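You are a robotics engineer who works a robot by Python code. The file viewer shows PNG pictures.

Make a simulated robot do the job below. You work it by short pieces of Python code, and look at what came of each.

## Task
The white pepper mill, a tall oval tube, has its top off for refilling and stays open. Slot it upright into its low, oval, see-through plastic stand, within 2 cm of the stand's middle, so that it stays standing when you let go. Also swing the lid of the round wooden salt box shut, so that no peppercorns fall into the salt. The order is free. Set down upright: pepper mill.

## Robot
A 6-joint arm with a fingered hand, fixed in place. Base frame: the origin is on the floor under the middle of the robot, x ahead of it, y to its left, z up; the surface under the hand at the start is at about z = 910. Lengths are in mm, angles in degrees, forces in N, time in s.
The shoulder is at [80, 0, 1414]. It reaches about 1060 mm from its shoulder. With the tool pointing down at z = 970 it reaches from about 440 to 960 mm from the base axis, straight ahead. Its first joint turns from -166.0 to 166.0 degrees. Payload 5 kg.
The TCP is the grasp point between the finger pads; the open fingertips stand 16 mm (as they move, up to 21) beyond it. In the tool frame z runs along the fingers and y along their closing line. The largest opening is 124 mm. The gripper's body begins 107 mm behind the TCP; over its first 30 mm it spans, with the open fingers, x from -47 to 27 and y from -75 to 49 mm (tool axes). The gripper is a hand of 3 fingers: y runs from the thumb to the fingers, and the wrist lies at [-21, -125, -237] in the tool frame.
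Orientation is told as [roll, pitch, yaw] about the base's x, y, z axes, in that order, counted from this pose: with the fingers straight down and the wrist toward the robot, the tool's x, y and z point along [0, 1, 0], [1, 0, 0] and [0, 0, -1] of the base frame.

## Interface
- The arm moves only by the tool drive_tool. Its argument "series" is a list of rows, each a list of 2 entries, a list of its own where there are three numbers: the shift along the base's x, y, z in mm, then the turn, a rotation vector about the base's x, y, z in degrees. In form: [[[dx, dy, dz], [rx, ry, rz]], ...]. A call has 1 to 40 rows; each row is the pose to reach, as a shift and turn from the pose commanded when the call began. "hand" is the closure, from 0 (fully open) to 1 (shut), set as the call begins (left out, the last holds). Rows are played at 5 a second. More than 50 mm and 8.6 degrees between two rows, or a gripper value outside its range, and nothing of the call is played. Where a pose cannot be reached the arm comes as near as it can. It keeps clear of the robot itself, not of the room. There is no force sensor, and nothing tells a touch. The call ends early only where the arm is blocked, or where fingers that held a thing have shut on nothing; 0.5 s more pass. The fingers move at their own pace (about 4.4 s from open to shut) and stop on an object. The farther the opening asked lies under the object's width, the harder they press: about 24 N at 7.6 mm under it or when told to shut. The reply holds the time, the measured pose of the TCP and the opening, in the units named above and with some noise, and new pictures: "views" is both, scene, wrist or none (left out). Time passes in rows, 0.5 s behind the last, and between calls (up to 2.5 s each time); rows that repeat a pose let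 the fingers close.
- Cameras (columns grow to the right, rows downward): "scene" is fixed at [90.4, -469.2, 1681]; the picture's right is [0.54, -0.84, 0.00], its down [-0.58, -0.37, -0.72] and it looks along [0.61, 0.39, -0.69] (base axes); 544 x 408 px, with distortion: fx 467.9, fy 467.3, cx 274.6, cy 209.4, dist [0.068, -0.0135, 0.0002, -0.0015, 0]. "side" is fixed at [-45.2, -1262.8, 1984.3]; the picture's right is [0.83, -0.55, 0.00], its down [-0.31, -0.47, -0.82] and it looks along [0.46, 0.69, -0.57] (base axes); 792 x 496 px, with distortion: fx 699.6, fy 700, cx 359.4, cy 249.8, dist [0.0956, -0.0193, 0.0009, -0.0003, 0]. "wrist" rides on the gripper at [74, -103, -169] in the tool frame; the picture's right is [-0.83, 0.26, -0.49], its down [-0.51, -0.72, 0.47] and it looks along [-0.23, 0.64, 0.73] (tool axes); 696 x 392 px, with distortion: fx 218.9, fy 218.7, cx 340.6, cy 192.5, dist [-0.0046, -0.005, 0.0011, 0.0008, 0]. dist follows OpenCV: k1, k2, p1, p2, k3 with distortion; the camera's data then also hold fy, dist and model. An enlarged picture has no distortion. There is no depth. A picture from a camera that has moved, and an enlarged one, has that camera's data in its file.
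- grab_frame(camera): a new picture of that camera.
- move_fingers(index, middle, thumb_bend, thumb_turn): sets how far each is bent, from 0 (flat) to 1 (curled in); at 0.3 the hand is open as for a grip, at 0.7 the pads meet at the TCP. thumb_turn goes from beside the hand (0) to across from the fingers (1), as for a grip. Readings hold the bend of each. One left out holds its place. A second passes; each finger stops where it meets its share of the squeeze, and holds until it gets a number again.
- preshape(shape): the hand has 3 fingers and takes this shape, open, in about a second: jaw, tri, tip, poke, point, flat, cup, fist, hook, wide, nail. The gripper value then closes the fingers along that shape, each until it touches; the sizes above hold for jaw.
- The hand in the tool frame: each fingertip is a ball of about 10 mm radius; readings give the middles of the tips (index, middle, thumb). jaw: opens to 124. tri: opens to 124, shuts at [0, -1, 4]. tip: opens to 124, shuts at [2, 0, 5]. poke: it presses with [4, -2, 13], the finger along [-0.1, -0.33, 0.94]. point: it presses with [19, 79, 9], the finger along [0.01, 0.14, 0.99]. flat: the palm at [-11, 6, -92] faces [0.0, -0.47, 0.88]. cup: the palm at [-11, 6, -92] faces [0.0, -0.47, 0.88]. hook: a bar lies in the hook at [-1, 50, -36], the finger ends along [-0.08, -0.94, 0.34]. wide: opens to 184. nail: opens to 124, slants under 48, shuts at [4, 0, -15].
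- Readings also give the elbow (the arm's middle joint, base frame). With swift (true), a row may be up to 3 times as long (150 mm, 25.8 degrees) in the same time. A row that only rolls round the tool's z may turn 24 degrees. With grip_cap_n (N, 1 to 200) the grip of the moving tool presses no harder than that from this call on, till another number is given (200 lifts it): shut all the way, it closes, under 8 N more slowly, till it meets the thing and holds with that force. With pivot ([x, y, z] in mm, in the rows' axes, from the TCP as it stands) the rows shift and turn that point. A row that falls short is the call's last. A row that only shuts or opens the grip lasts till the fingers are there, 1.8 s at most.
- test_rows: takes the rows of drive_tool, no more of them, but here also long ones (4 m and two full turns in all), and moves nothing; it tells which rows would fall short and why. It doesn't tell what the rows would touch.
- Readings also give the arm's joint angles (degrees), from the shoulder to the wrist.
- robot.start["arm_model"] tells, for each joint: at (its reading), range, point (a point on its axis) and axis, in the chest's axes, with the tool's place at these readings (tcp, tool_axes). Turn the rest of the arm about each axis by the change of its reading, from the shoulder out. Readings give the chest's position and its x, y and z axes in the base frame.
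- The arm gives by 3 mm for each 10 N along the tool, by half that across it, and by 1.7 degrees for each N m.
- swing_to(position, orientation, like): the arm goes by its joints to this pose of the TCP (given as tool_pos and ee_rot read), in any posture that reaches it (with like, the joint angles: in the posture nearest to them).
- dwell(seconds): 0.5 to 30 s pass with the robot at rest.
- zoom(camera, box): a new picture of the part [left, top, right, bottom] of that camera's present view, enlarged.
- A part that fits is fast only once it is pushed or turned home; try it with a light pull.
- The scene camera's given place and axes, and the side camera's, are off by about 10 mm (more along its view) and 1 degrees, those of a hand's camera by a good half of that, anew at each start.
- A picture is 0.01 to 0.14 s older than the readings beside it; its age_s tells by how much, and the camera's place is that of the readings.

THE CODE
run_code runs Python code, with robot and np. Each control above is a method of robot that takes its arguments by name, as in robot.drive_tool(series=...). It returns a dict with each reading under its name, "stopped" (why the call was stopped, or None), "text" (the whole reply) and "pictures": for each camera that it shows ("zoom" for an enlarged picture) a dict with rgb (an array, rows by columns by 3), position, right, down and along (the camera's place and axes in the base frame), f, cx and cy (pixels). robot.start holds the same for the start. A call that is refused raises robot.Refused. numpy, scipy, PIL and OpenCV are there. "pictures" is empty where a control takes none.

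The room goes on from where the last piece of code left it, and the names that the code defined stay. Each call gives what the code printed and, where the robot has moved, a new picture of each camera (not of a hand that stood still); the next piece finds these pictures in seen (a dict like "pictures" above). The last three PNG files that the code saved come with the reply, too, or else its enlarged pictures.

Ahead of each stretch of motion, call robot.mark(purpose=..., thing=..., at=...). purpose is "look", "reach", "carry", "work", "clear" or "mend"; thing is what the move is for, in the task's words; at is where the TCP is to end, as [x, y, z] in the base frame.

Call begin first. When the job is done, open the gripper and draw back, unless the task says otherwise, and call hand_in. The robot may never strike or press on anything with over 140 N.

Request:
begin()

```text
The code runs in /workdir/runs/start0.
clock: 0.0
tool_pos: [627.3, 440.7, 1131.0]
ee_rot: [0.0, 0.0, 0.0]
finger_gap: 123.7
shape: jaw
bend: [0.3, 0.3, 0.3, 0.97]
fingertips: [[9.5, 71.3, 3.6], [-16.3, 72.2, 5.0], [-0.3, -72.6, 2.3]]
joint angles: [-44.7, 42.5, 0.0, 93.1, -26.1, -105.7, 30.8]
elbow: [298.0, 217.2, 1135.0]
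chest position: [0.9, -0.5, 1413.5]
chest axes: [[1.0, 0.0, 0.0], [0.0, 1.0, -0.0001], [0.0, 0.0001, 1.0]]
at 0 s; pictures: scene, wrist, side
```

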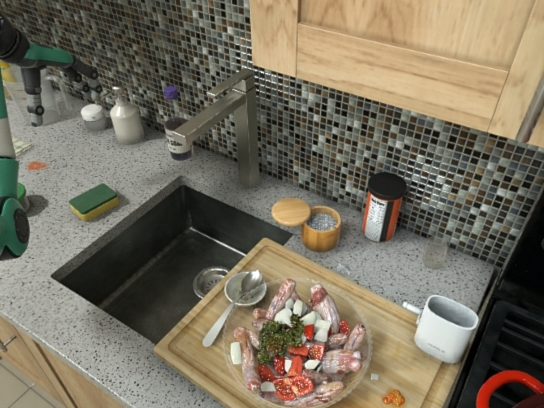

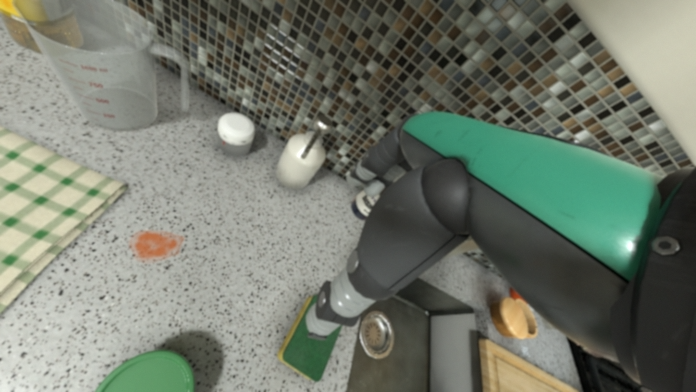

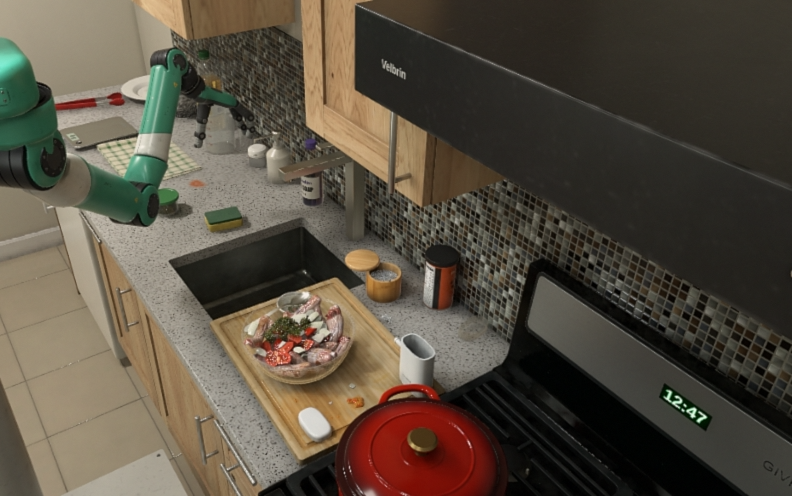

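```python
import json
from PIL import Image
print({k:(v if k not in('pictures','text') else None) for k,v in robot.start.items()})
for k,v in robot.start['pictures'].items():
    print(k,{a:b for a,b in v.items() if a!='rgb'})
Z={}
def zoom(name,cam,box):
    r=robot.zoom(camera=cam,box=box)
    p=r['pictures']['zoom']; Z[name]=p
    Image.fromarray(p['rgb']).save(name+'.png')
    print(name,p['rgb'].shape,{a:b for a,b in p.items() if a!='rgb'})
zoom('a','scene',[380,220,520,380])
zoom('b','side',[380,290,510,410])
zoom('c','scene',[260,180,360,270])
```

```text
{'stopped': None, 'text': None, 'clock': 0.0, 'tool_pos': [627.3, 440.7, 1131.0], 'ee_rot': [0.0, 0.0, 0.0], 'finger_gap': 123.7, 'shape': 'jaw', 'bend': [0.3, 0.3, 0.3, 0.97], 'fingertips': [[9.5, 71.3, 3.6], [-16.3, 72.2, 5.0], [-0.3, -72.6, 2.3]], 'joint angles': [-44.7, 42.5, 0.0, 93.1, -26.1, -105.7, 30.8], 'elbow': [298.0, 217.2, 1135.0], 'chest position': [0.9, -0.5, 1413.5], 'chest axes': [[1.0, 0.0, 0.0], [0.0, 1.0, -0.0001], [0.0, 0.0001, 1.0]], 'pictures': None, 'arm_model': {'at': [-44.71, 42.55, 0.0, 93.06, -26.09, -105.74, 30.75], 'range': [[-164.0, 164.0], [-66.0, 124.0], [0.0, 0.0], [2.0, 147.0], [-164.0, 164.0], [-115.0, 55.0], [-172.0, 172.0]], 'point': [[80.0, -0.1, 106.9], [80.0, -0.1, 0.2], [139.8, 59.1, -91.5], [300.2, 217.9, -278.7], [378.8, 295.7, -222.3], [503.2, 418.9, -43.5], [545.4, 418.9, -99.4]], 'axis': [[0.0, 0.0001, -1.0], [0.7035, -0.7107, 0.0], [0.0, 0.0, 0.0], [0.7035, -0.7107, 0.0], [0.4972, 0.4921, 0.7146], [0.4085, -0.8594, 0.3076], [0.6019, 0.0003, -0.7986]], 'slides': [False, False, False, False, False, False, False], 'tcp': [628.1, 440.3, -281.0], 'tool_axes': [[-0.0002, 1.0, 0.0002], [1.0, 0.0002, 0.0001], [0.0001, 0.0002, -1.0]]}}
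scene {'position': array([  90.4, -469.2, 1681. ]), 'right': array([ 0.5364, -0.844 ,  0.    ]), 'down': array([-0.5826, -0.3703, -0.7235]), 'along': array([ 0.6106,  0.388 , -0.6904]), 'f': 467.9, 'cx': 274.6, 'cy': 209.4, 'fy': 467.3, 'dist': array([ 0.068 , -0.0135,  0.0002, -0.0015,  0.    ]), 'model': 'radial', 'age_s': 0.063}
wrist {'position': array([ 524.2,  512.7, 1301. ]), 'right': array([ 0.2628, -0.8303,  0.4914]), 'down': array([-0.7212, -0.5073, -0.4716]), 'along': array([ 0.6408, -0.2306, -0.7322]), 'f': 218.9, 'cx': 340.6, 'cy': 192.5, 'fy': 218.7, 'dist': array([-0.0046, -0.005 ,  0.0011,  0.0008,  0.    ]), 'model': 'radial', 'age_s': 0.034}
side {'position': array([  -45.2, -1262.8,  1984.3]), 'right': array([ 0.8328, -0.5536,  0.    ]), 'down': array([-0.3134, -0.4714, -0.8243]), 'along': array([ 0.4564,  0.6865, -0.5661]), 'f': 699.6, 'cx': 359.4, 'cy': 249.8, 'fy': 700.0, 'dist': array([ 0.0956, -0.0193,  0.0009, -0.0003,  0.    ]), 'model': 'radial', 'age_s': 0.056}
a (410, 544, 3) {'position': array([  90.4, -469.2, 1681. ]), 'right': array([ 0.5364, -0.844 ,  0.    ]), 'down': array([-0.5826, -0.3703, -0.7235]), 'along': array([ 0.6106,  0.388 , -0.6904]), 'f': 1209.4, 'cx': -167.4, 'cy': -27.1, 'age_s': 0.063}
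b (498, 792, 3) {'position': array([  -45.2, -1262.8,  1984.3]), 'right': array([ 0.8328, -0.5536,  0.    ]), 'down': array([-0.3134, -0.4714, -0.8243]), 'along': array([ 0.4564,  0.6865, -0.5661]), 'f': 2922.7, 'cx': 39.9, 'cy': -167.1, 'age_s': 0.056}
c (410, 544, 3) {'position': array([  90.4, -469.2, 1681. ]), 'right': array([ 0.5364, -0.844 ,  0.    ]), 'down': array([-0.5826, -0.3703, -0.7235]), 'along': array([ 0.6106,  0.388 , -0.6904]), 'f': 2127.7, 'cx': 111.1, 'cy': 133.8, 'age_s': 0.063}
at 0 s; pictures: a.png, b.png, c.png
```

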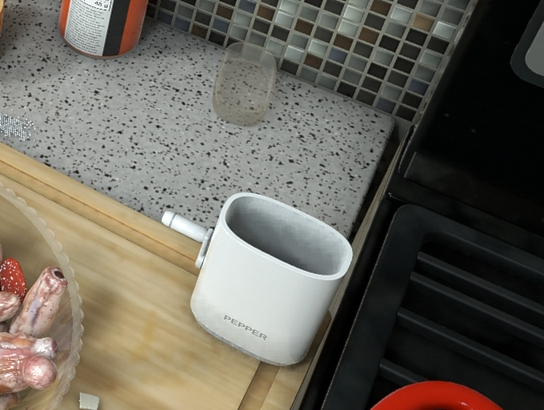

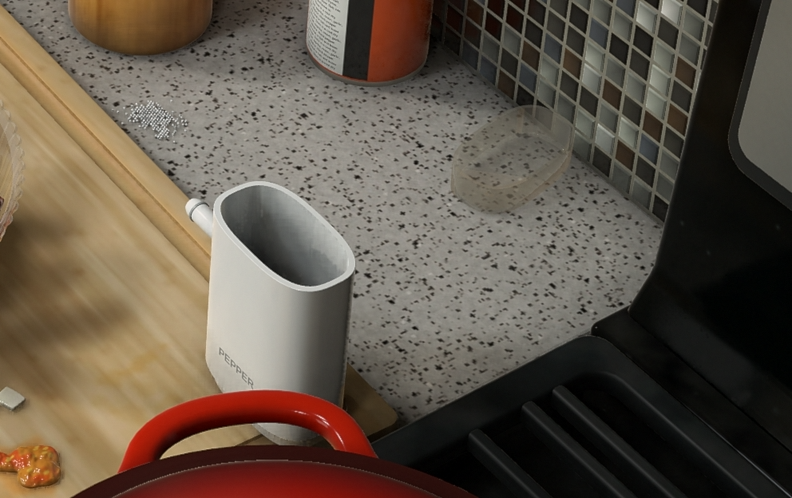

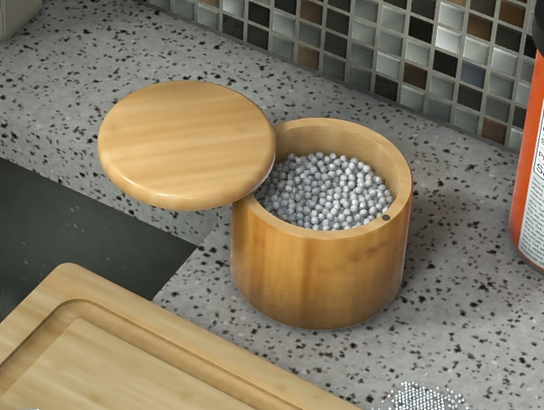

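```python
zoom('stand_sc','scene',[405,225,465,280])
zoom('stand_si','side',[445,305,505,350])
zoom('salt_si','side',[335,240,415,310])
```

```text
stand_sc (410, 544, 3) {'position': array([  90.4, -469.2, 1681. ]), 'right': array([ 0.5364, -0.844 ,  0.    ]), 'down': array([-0.5826, -0.3703, -0.7235]), 'along': array([ 0.6106,  0.388 , -0.6904]), 'f': 3498.0, 'cx': -918.5, 'cy': -115.6, 'age_s': 0.063}
stand_si (498, 792, 3) {'position': array([  -45.2, -1262.8,  1984.3]), 'right': array([ 0.8328, -0.5536,  0.    ]), 'down': array([-0.3134, -0.4714, -0.8243]), 'along': array([ 0.4564,  0.6865, -0.5661]), 'f': 7777.2, 'cx': -883.5, 'cy': -610.5, 'age_s': 0.056}
salt_si (498, 792, 3) {'position': array([  -45.2, -1262.8,  1984.3]), 'right': array([ 0.8328, -0.5536,  0.    ]), 'down': array([-0.3134, -0.4714, -0.8243]), 'along': array([ 0.4564,  0.6865, -0.5661]), 'f': 4989.4, 'cx': 284.5, 'cy': 69.5, 'age_s': 0.056}
at 0 s; pictures: stand_sc.png, stand_si.png, salt_si.png
```

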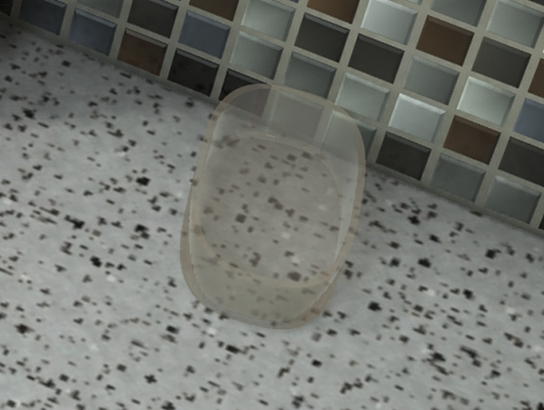

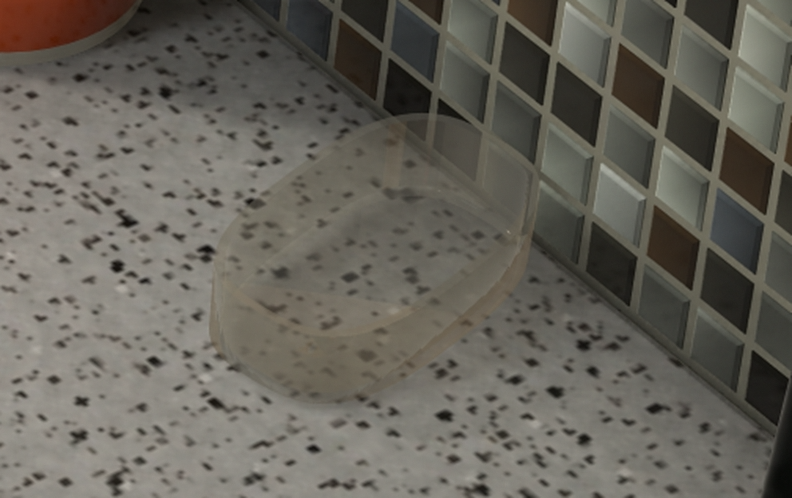

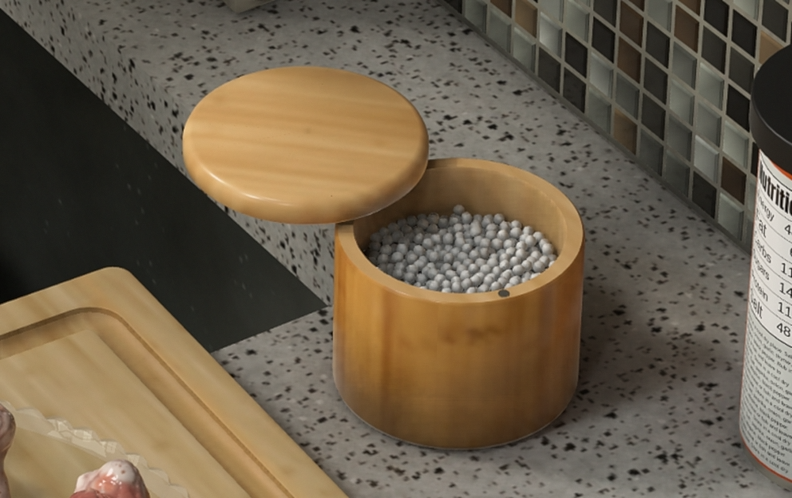

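```python
zoom('mill_sc','scene',[395,285,490,370])
zoom('mill_si','side',[385,325,445,405])
zoom('cab_si','side',[270,0,600,330])
```

```text
mill_sc (410, 544, 3) {'position': array([  90.4, -469.2, 1681. ]), 'right': array([ 0.5364, -0.844 ,  0.    ]), 'down': array([-0.5826, -0.3703, -0.7235]), 'along': array([ 0.6106,  0.388 , -0.6904]), 'f': 2270.5, 'cx': -533.4, 'cy': -362.2, 'age_s': 0.063}
mill_si (498, 792, 3) {'position': array([  -45.2, -1262.8,  1984.3]), 'right': array([ 0.8328, -0.5536,  0.    ]), 'down': array([-0.3134, -0.4714, -0.8243]), 'along': array([ 0.4564,  0.6865, -0.5661]), 'f': 4391.8, 'cx': 48.0, 'cy': -470.6, 'age_s': 0.056}
cab_si (498, 792, 3) {'position': array([  -45.2, -1262.8,  1984.3]), 'right': array([ 0.8328, -0.5536,  0.    ]), 'down': array([-0.3134, -0.4714, -0.8243]), 'along': array([ 0.4564,  0.6865, -0.5661]), 'f': 1066.6, 'cx': 282.5, 'cy': 376.2, 'age_s': 0.056}
at 0 s; pictures: mill_sc.png, mill_si.png, cab_si.png
```

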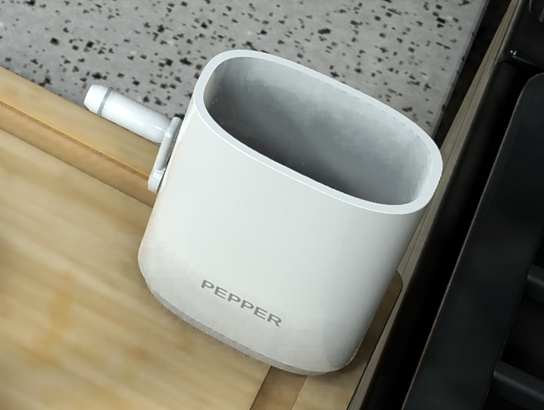

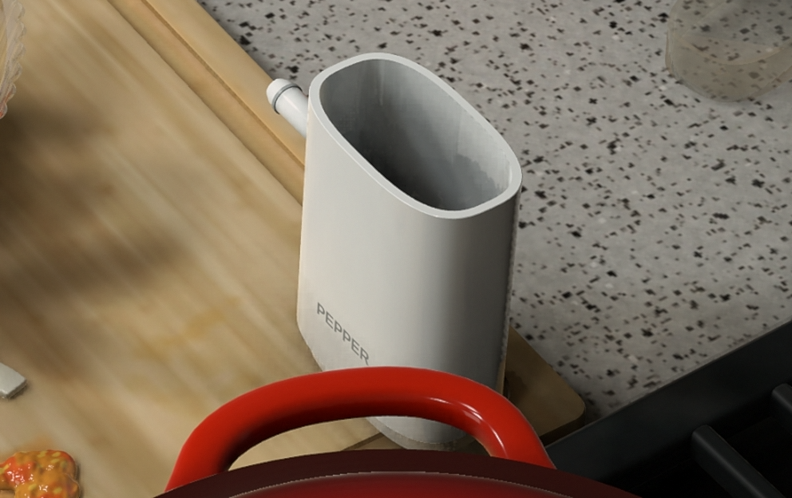

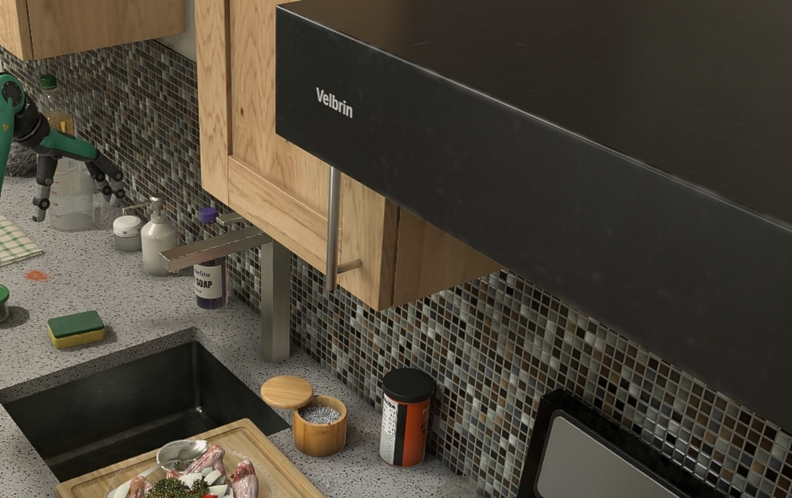

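```python
import cv2
S={k:robot.start['pictures'][k] for k in ('scene','side','wrist')}
def Rm(p): return np.array([p['right'],p['down'],p['along']],float)
def ray_cam(p,u,v):
    if 'dist' in p and p['dist'] is not None:
        K=np.array([[p['f'],0,p['cx']],[0,p.get('fy',p['f']),p['cy']],[0,0,1]])
        x,y=cv2.undistortPointsIter(np.array([[[u,v]]],float),K,np.array(p['dist']),None,None,(3,50,1e-9))[0,0]
    else: x,y=(u-p['cx'])/p['f'],(v-p['cy'])/p['f']
    return np.array([x,y,1.])
def ray(p,u,v):
    d=Rm(p).T@ray_cam(p,u,v); return np.array(p['position'],float),d/np.linalg.norm(d)
def onz(p,u,v,z):
    o,d=ray(p,u,v); return o+d*(z-o[2])/d[2]
def tri(*obs):
    A=np.zeros((3,3));b=np.zeros(3);rs=[]
    for p,u,v in obs:
        o,d=ray(p,u,v);M=np.eye(3)-np.outer(d,d);A+=M;b+=M@o;rs.append((o,M))
    X=np.linalg.solve(A,b)
    return X.round(1),[round(float(np.linalg.norm(M@(X-o))),1) for o,M in rs]
def proj(p,X):
    X=np.atleast_2d(X).astype(float);c=(X-np.array(p['position']))@Rm(p).T
    x,y=c[:,0]/c[:,2],c[:,1]/c[:,2]
    if p.get('dist') is not None:
        k1,k2,p1,p2,k3=p['dist'];r=x*x+y*y;g=1+k1*r+k2*r*r+k3*r**3
        x,y=x*g+2*p1*x*y+p2*(r+2*x*x),y*g+p1*(r+2*y*y)+2*p2*x*y
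    return np.c_[p['f']*x+p['cx'],p.get('fy',p['f'])*y+p['cy']]
print('magnet',tri((Z['c'],386,217),(Z['salt_si'],503,293)))
print('crank tip',tri((Z['mill_sc'],89,96),(Z['mill_si'],277,88)))
print('mill top',tri((Z['mill_sc'],318,131),(Z['mill_si'],415,135)))
print('lid',tri((Z['c'],186,138),(Z['salt_si'],306,135)))
print('board corner',tri((Z['c'],68,264),(Z['salt_si'],115,267)))
print('sink corner',tri((S['scene'],182,176),(S['side'],303,217)))
print('sink corner',tri((S['scene'],50,276),(S['side'],168,260)))
print('cab corner L',tri((S['scene'],252,65),(Z['cab_si'],202,188)))
print('handle',tri((S['scene'],521,140),(Z['cab_si'],331,291)))
print('stand',tri((Z['stand_sc'],274,207),(Z['stand_si'],374,260)))
print('spout',tri((S['scene'],186,135),(Z['cab_si'],167,261)))
print('can top',tri((S['scene'],387,185),(Z['cab_si'],409,381)))
tips=np.array(robot.start['fingertips']);R0=np.array([[0,1,0],[1,0,0],[0,0,-1.]]).T
T=np.array(robot.start['tool_pos'])+tips@R0.T
print(T,proj(S['scene'],T),proj(S['side'],T),proj(S['wrist'],T))
zoom('h_sc','scene',[0,40,120,140]);zoom('h_si','side',[170,70,280,160])
```

```text
magnet (array([ 735. , -211.1,  988.3]), [8.4, 8.4])
crank tip (array([ 611. , -402.7, 1013.4]), [7.8, 7.8])
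mill top (array([ 610.8, -475.3, 1048.5]), [7.1, 7.1])
lid (array([ 723.5, -111.4,  997.1]), [9.0, 9.0])
board corner (array([661. , -86.1, 952. ]), [8.7, 8.7])
sink corner (array([738.1, 211.8, 942. ]), [12.1, 12.1])
sink corner (array([343.7, 189. , 972.2]), [5.9, 5.9])
cab corner L (array([ 587.6, -116.3, 1383.4]), [6.4, 6.4])
handle (array([ 545.5, -466.3, 1411.2]), [3.1, 3.1])
stand (array([ 828.8, -402.7,  936.8]), [8.2, 8.2])
spout (array([ 611.9,   53.1, 1191. ]), [6.6, 6.6])
can top (array([ 838.7, -269.7, 1059.9]), [10.6, 10.6])
[[ 698.6  450.2 1127.4]
 [ 699.5  424.4 1126. ]
 [ 554.7  440.4 1128.7]] [[ 81.81965651  83.55499423]
 [ 90.15565151  87.04611353]
 [ 31.00070116 112.06842086]] [[243.80282203 132.28666747]
 [248.20673885 135.9665379 ]
 [197.36518059 145.39446214]] [[351.33366678 181.96612523]
 [368.62854906 193.25719484]
 [318.28051485 321.65317508]]
h_sc (410, 544, 3) {'position': array([  90.4, -469.2, 1681. ]), 'right': array([ 0.5364, -0.844 ,  0.    ]), 'down': array([-0.5826, -0.3703, -0.7235]), 'along': array([ 0.6106,  0.388 , -0.6904]), 'f': 1934.7, 'cx': 1137.7, 'cy': 690.3, 'age_s': 0.063}
h_si (498, 792, 3) {'position': array([  -45.2, -1262.8,  1984.3]), 'right': array([ 0.8328, -0.5536,  0.    ]), 'down': array([-0.3134, -0.4714, -0.8243]), 'along': array([ 0.4564,  0.6865, -0.5661]), 'f': 3896.0, 'cx': 1138.5, 'cy': 993.9, 'age_s': 0.056}
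at 0 s; pictures: h_sc.png, h_si.png
```

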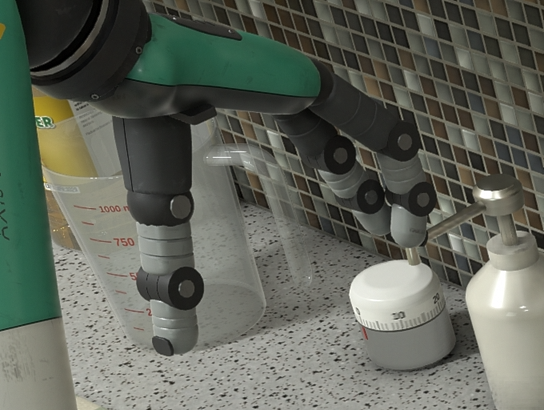

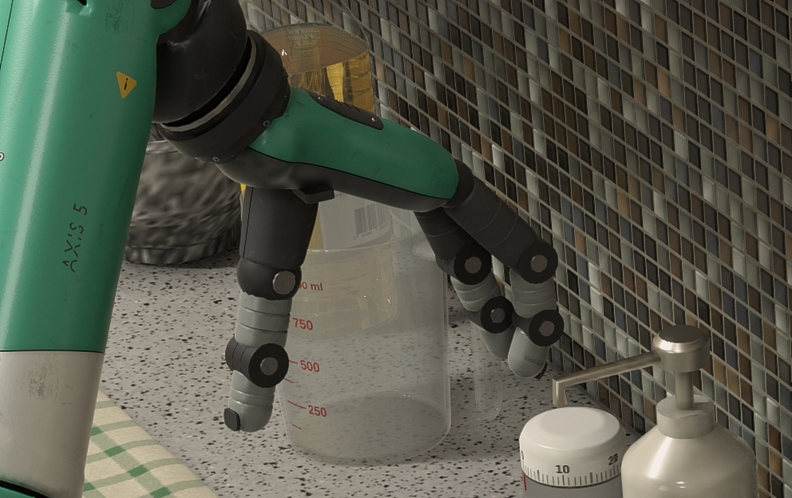

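```python
def mosaic(cam,s,region=None):
    p=S[cam];H,W=p['rgb'].shape[:2]
    if region is None: region=[0,0,W,H]
    f=p['f']*s;cx=(p['cx']-region[0])*s;cy=(p['cy']-region[1])*s
    Wo,Ho=int((region[2]-region[0])*s),int((region[3]-region[1])*s)
    acc=np.zeros((Ho,Wo,3),np.float32);wt=np.zeros((Ho,Wo),np.float32)
    bw,bh=W/s,H/s
    xs=np.linspace(region[0],max(region[0],region[2]-bw),int(np.ceil((region[2]-region[0])/bw*1.08)))
    ys=np.linspace(region[1],max(region[1],region[3]-bh),int(np.ceil((region[3]-region[1])/bh*1.08)))
    for x in xs:
        for y in ys:
            q=robot.zoom(camera=cam,box=[int(x),int(y),min(W,int(x+bw)),min(H,int(y+bh))])['pictures']['zoom']
            k=f/q['f'];M=np.array([[k,0,cx-k*q['cx']],[0,k,cy-k*q['cy']]])
            h,w=q['rgb'].shape[:2]
            m=np.minimum.outer(np.minimum(np.arange(h),np.arange(h)[::-1]),np.minimum(np.arange(w),np.arange(w)[::-1])).clip(0,20).astype(np.float32)
            mm=cv2.warpAffine(m,M,(Wo,Ho));acc+=cv2.warpAffine(q['rgb'].astype(np.float32),M,(Wo,Ho),flags=cv2.INTER_CUBIC,borderMode=cv2.BORDER_REPLICATE)*mm[...,None];wt+=mm
    out=dict(position=p['position'],right=p['right'],down=p['down'],along=p['along'],f=f,cx=cx,cy=cy,rgb=(acc/np.maximum(wt,1e-6)[...,None]).clip(0,255).astype(np.uint8))
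    return out
MS=mosaic('scene',4);MI=mosaic('side',4,[0,0,600,496])
Image.fromarray(MS['rgb']).save('MS.png');Image.fromarray(MI['rgb']).save('MI.png')
```

```text
at 0 s; pictures: none, as the robot has not moved
```

View /workdir/runs/start0/MS.png

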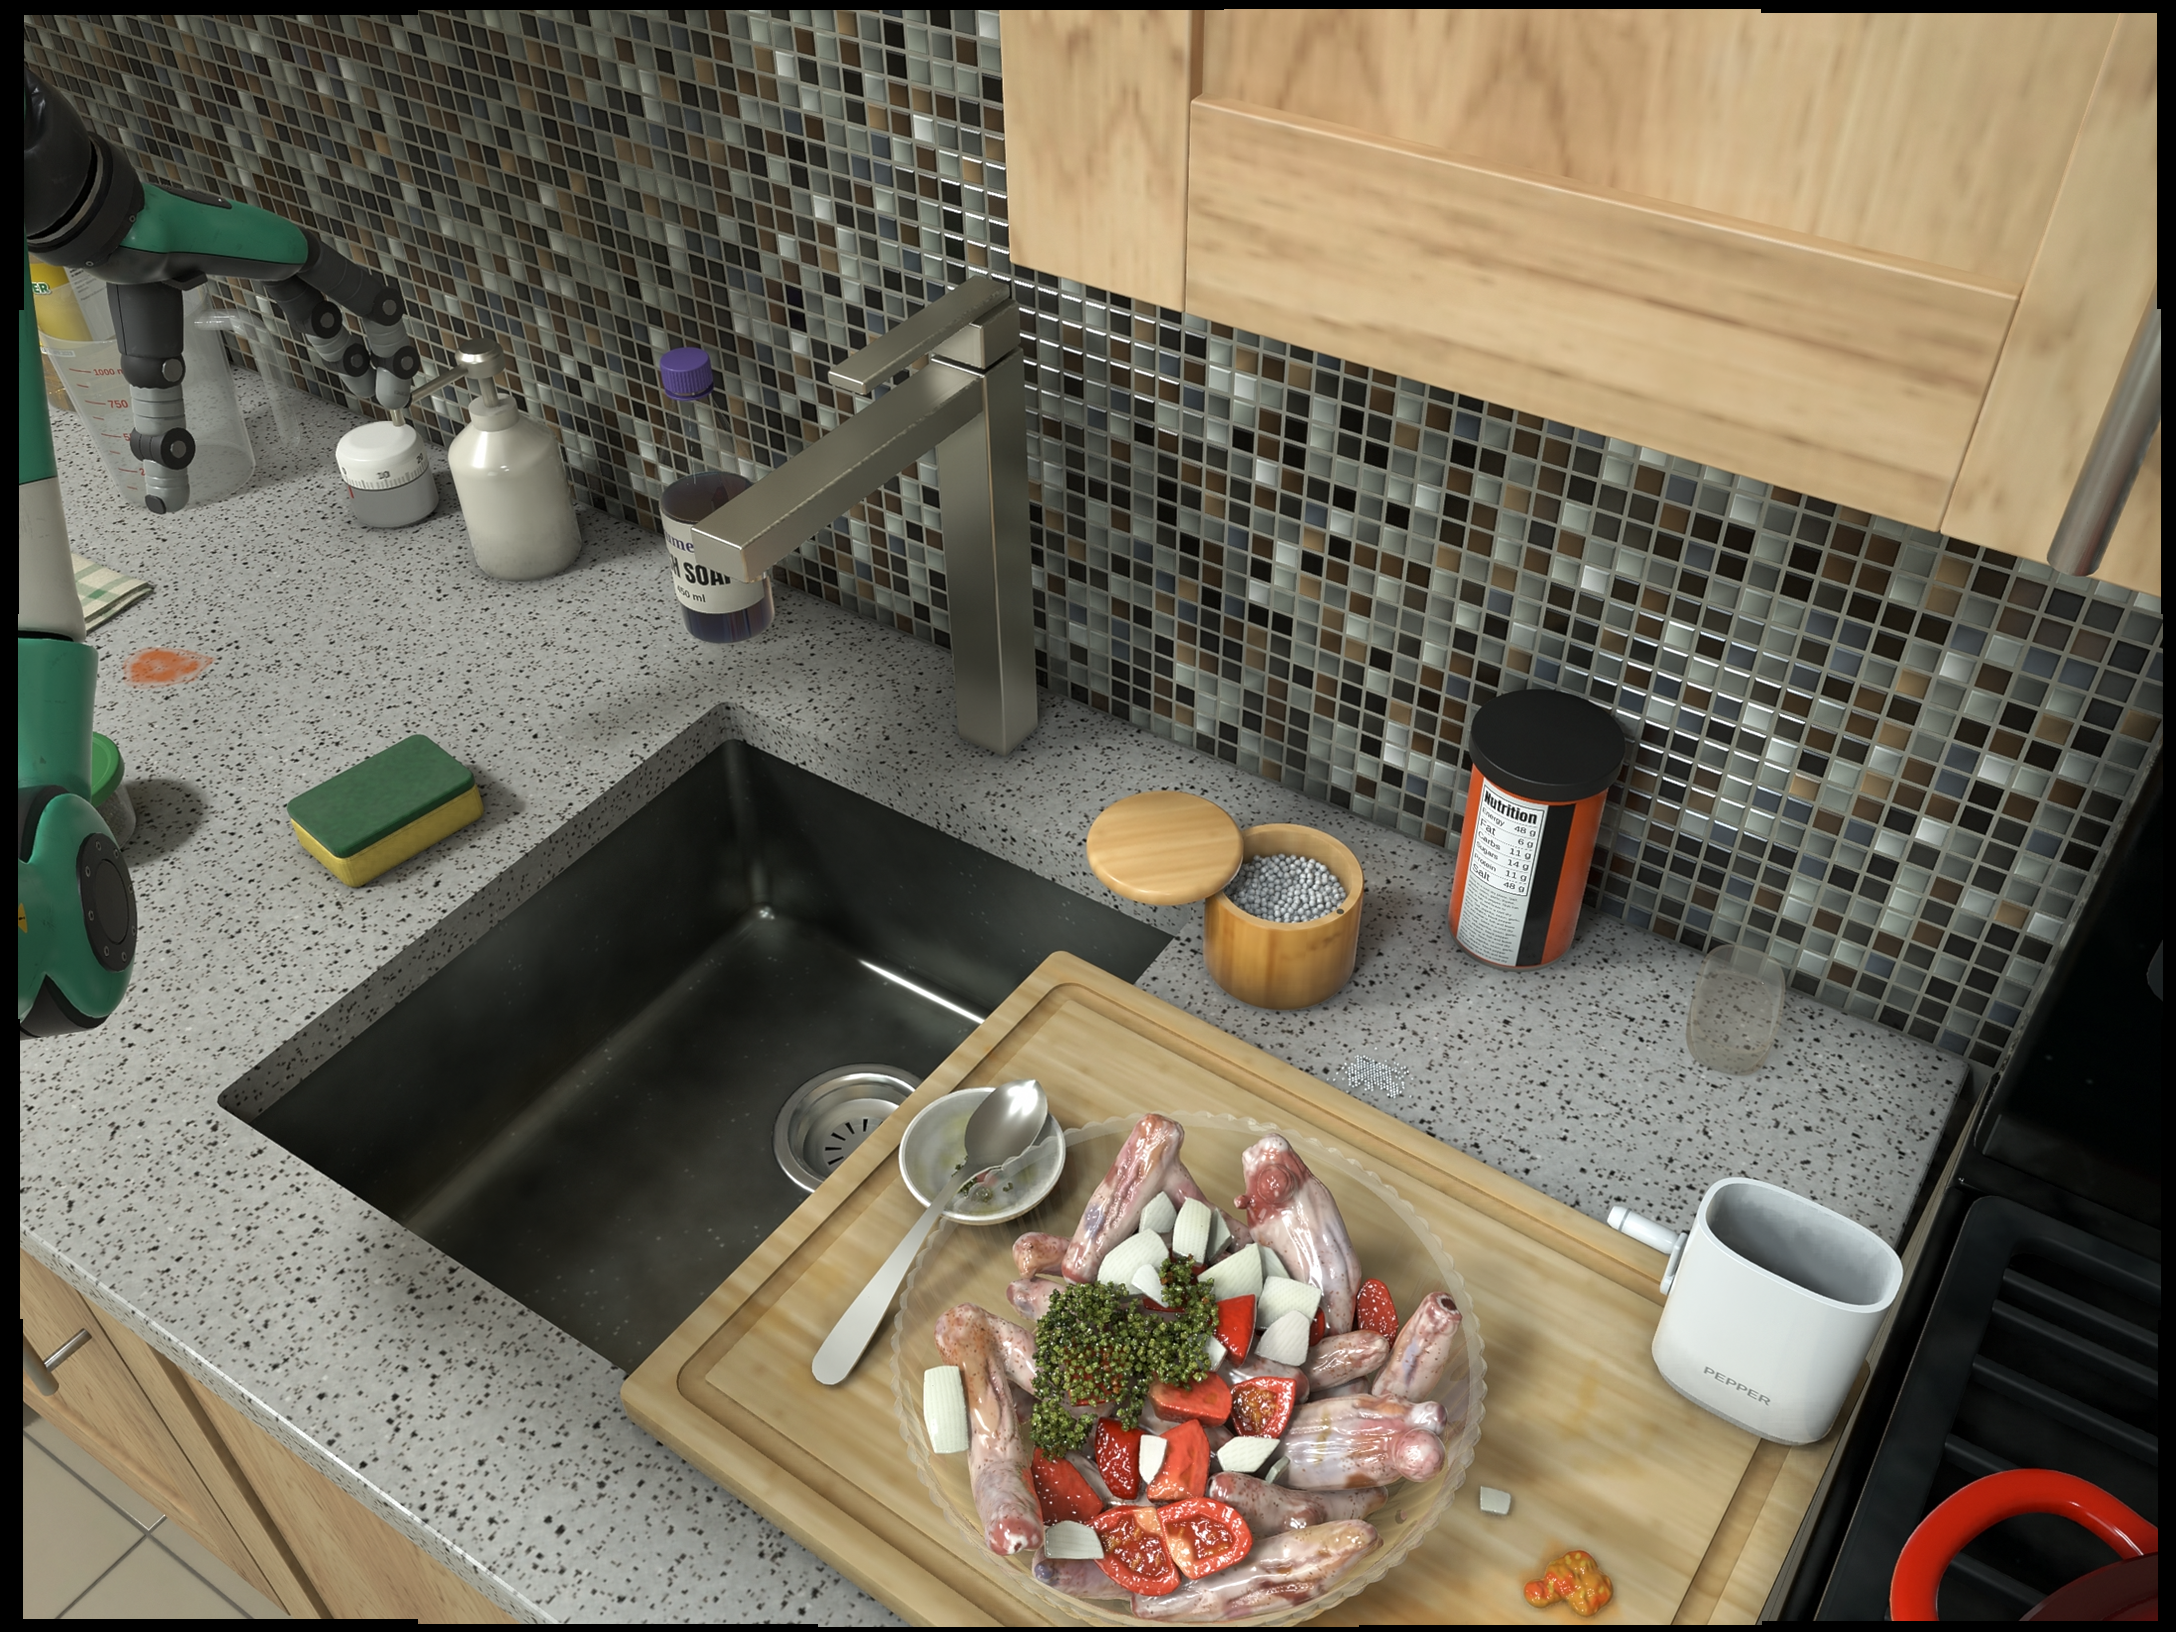

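View /workdir/runs/start0/MI.png

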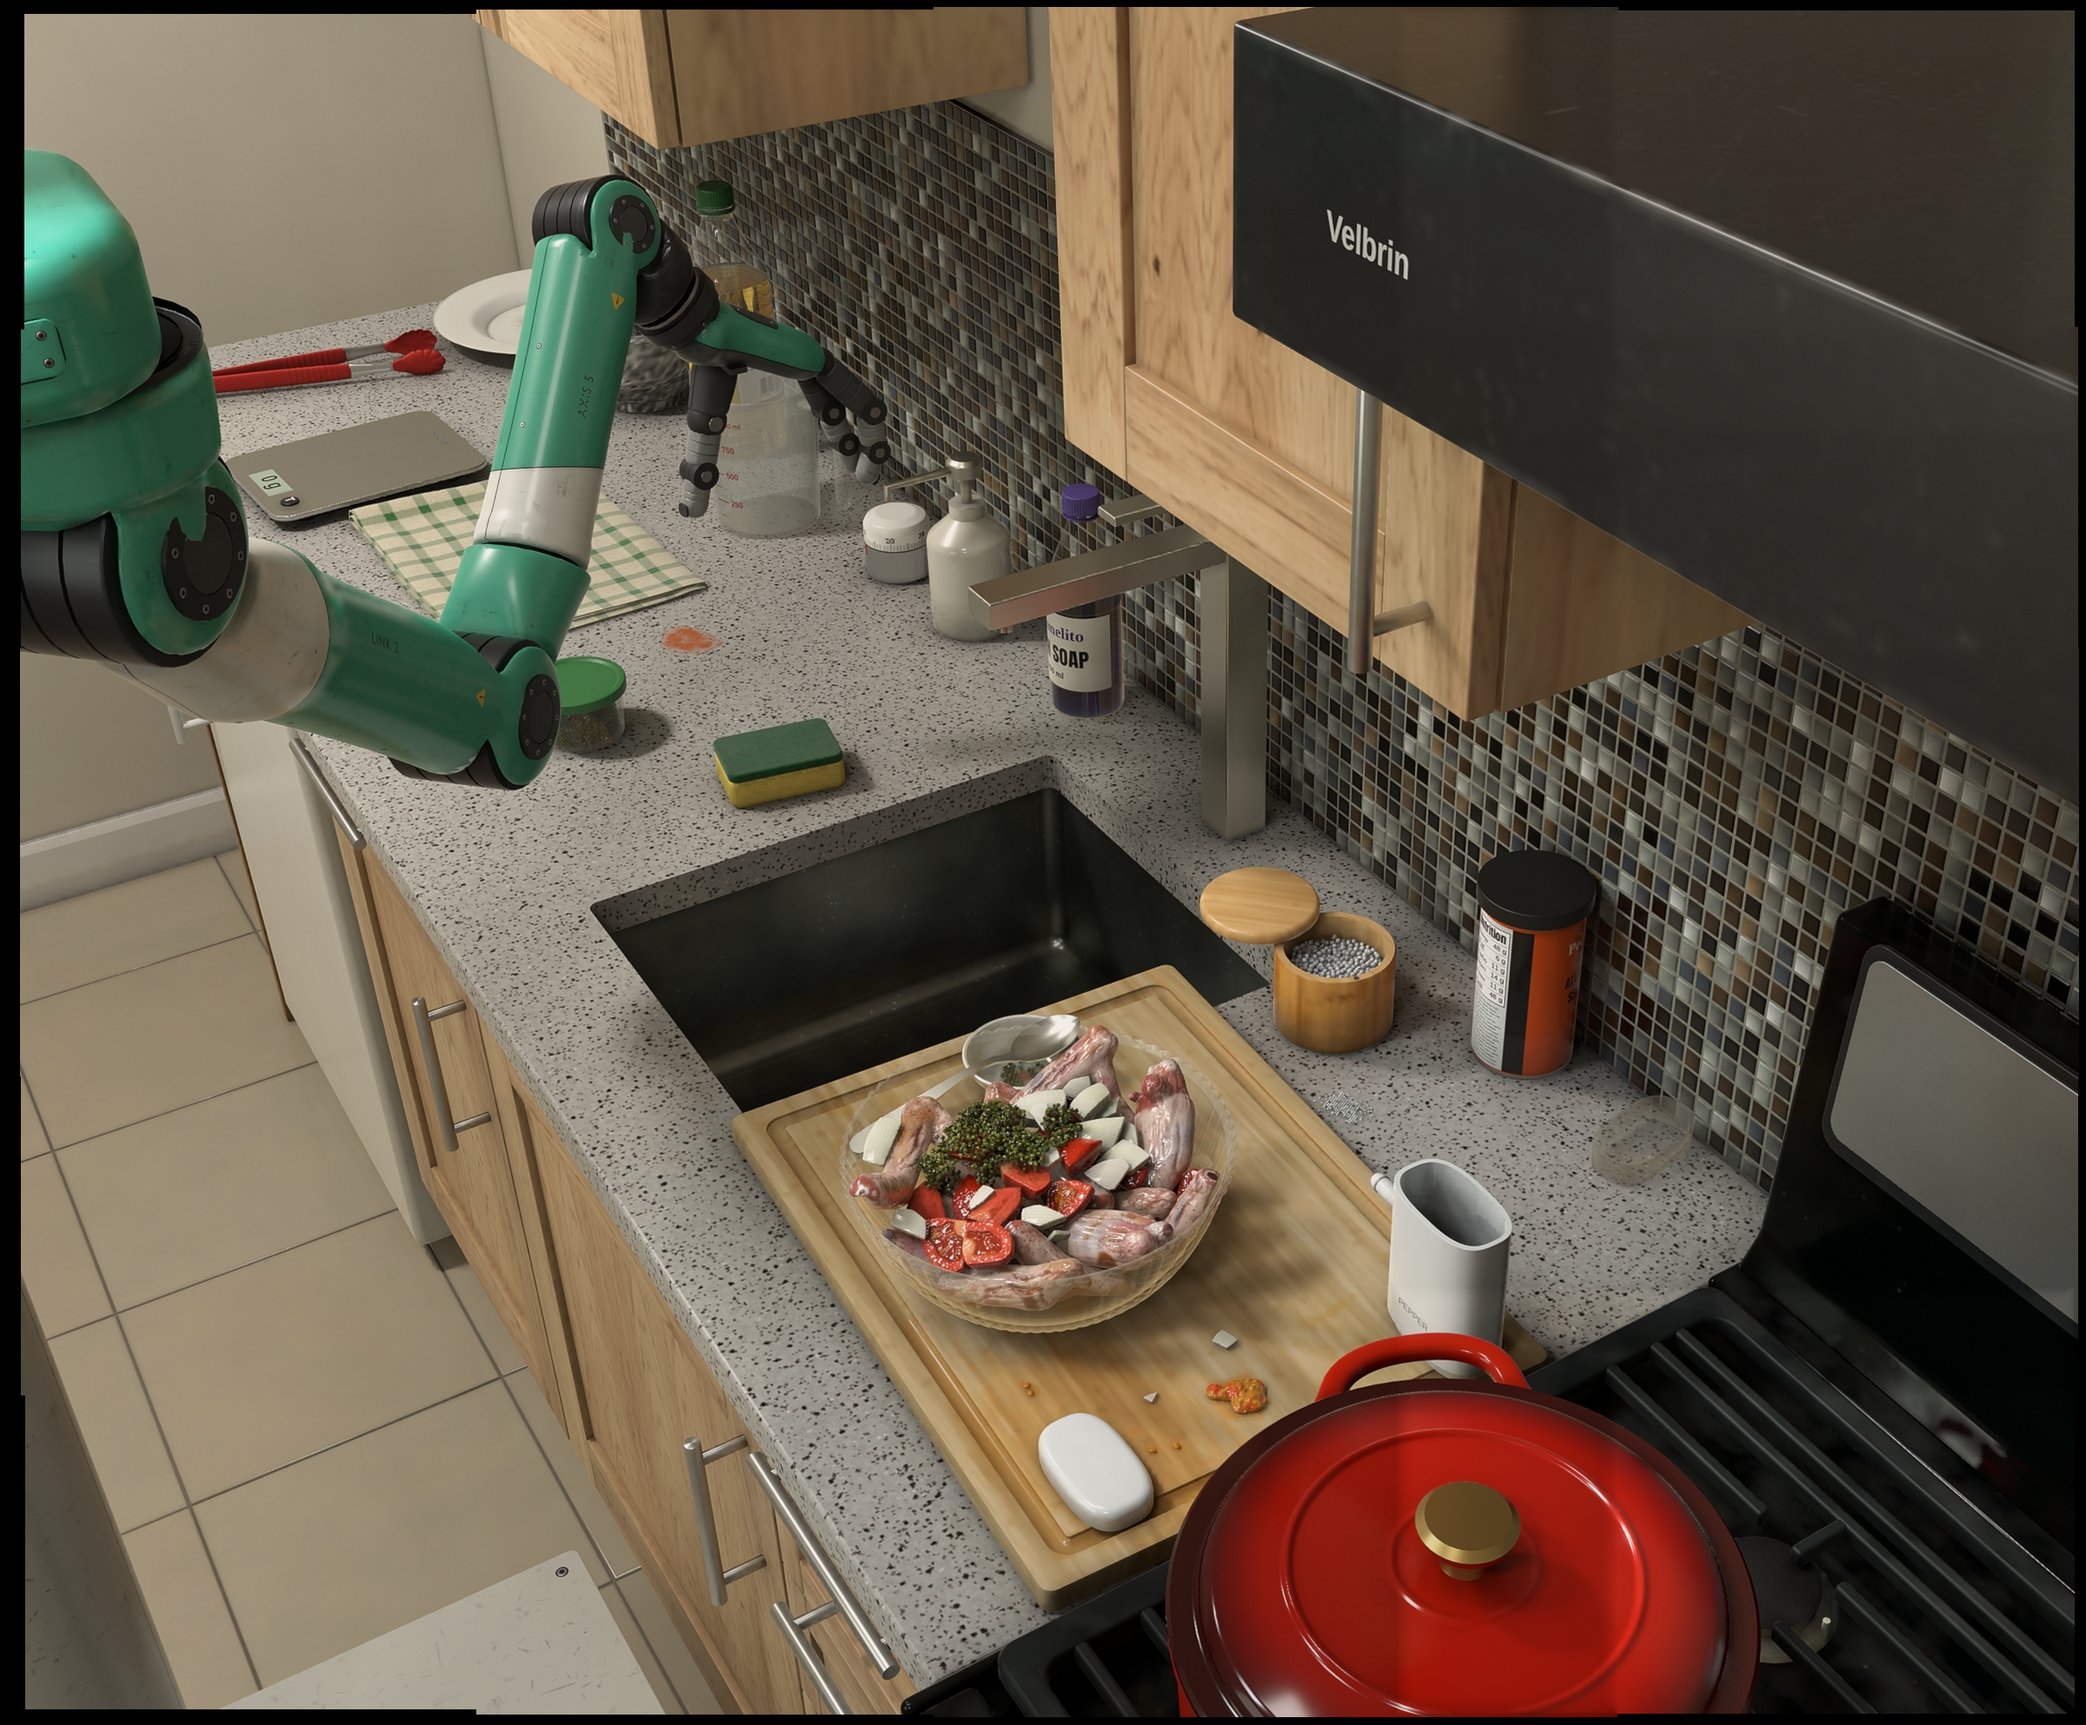

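```python
k=2400/2100
def crop(p,c,r=110,s=4):
    x,y=int(c[0]),int(c[1]);im=np.array(Image.fromarray(p['rgb']).crop((x-r,y-r,x+r,y+r)).resize((2*r*s,2*r*s),Image.BICUBIC));print('origin',x-r,y-r);return im
ims=[crop(MI,(208*k,555*k),90,3),crop(MI,(544*k,719*k),90,3),crop(MI,(636*k,225*k),90,3),crop(MS,(110,902),90,3)]
Image.fromarray(np.vstack([np.hstack(ims[:2]),np.hstack(ims[2:])])).save('caps.png')
MW0=mosaic('wrist',2.5)
Image.fromarray(MW0['rgb']).save('MW0.png')
```

```text
origin 147 544
origin 531 731
origin 636 167
origin 20 812
at 0 s; pictures: caps.png, MW0.png
```

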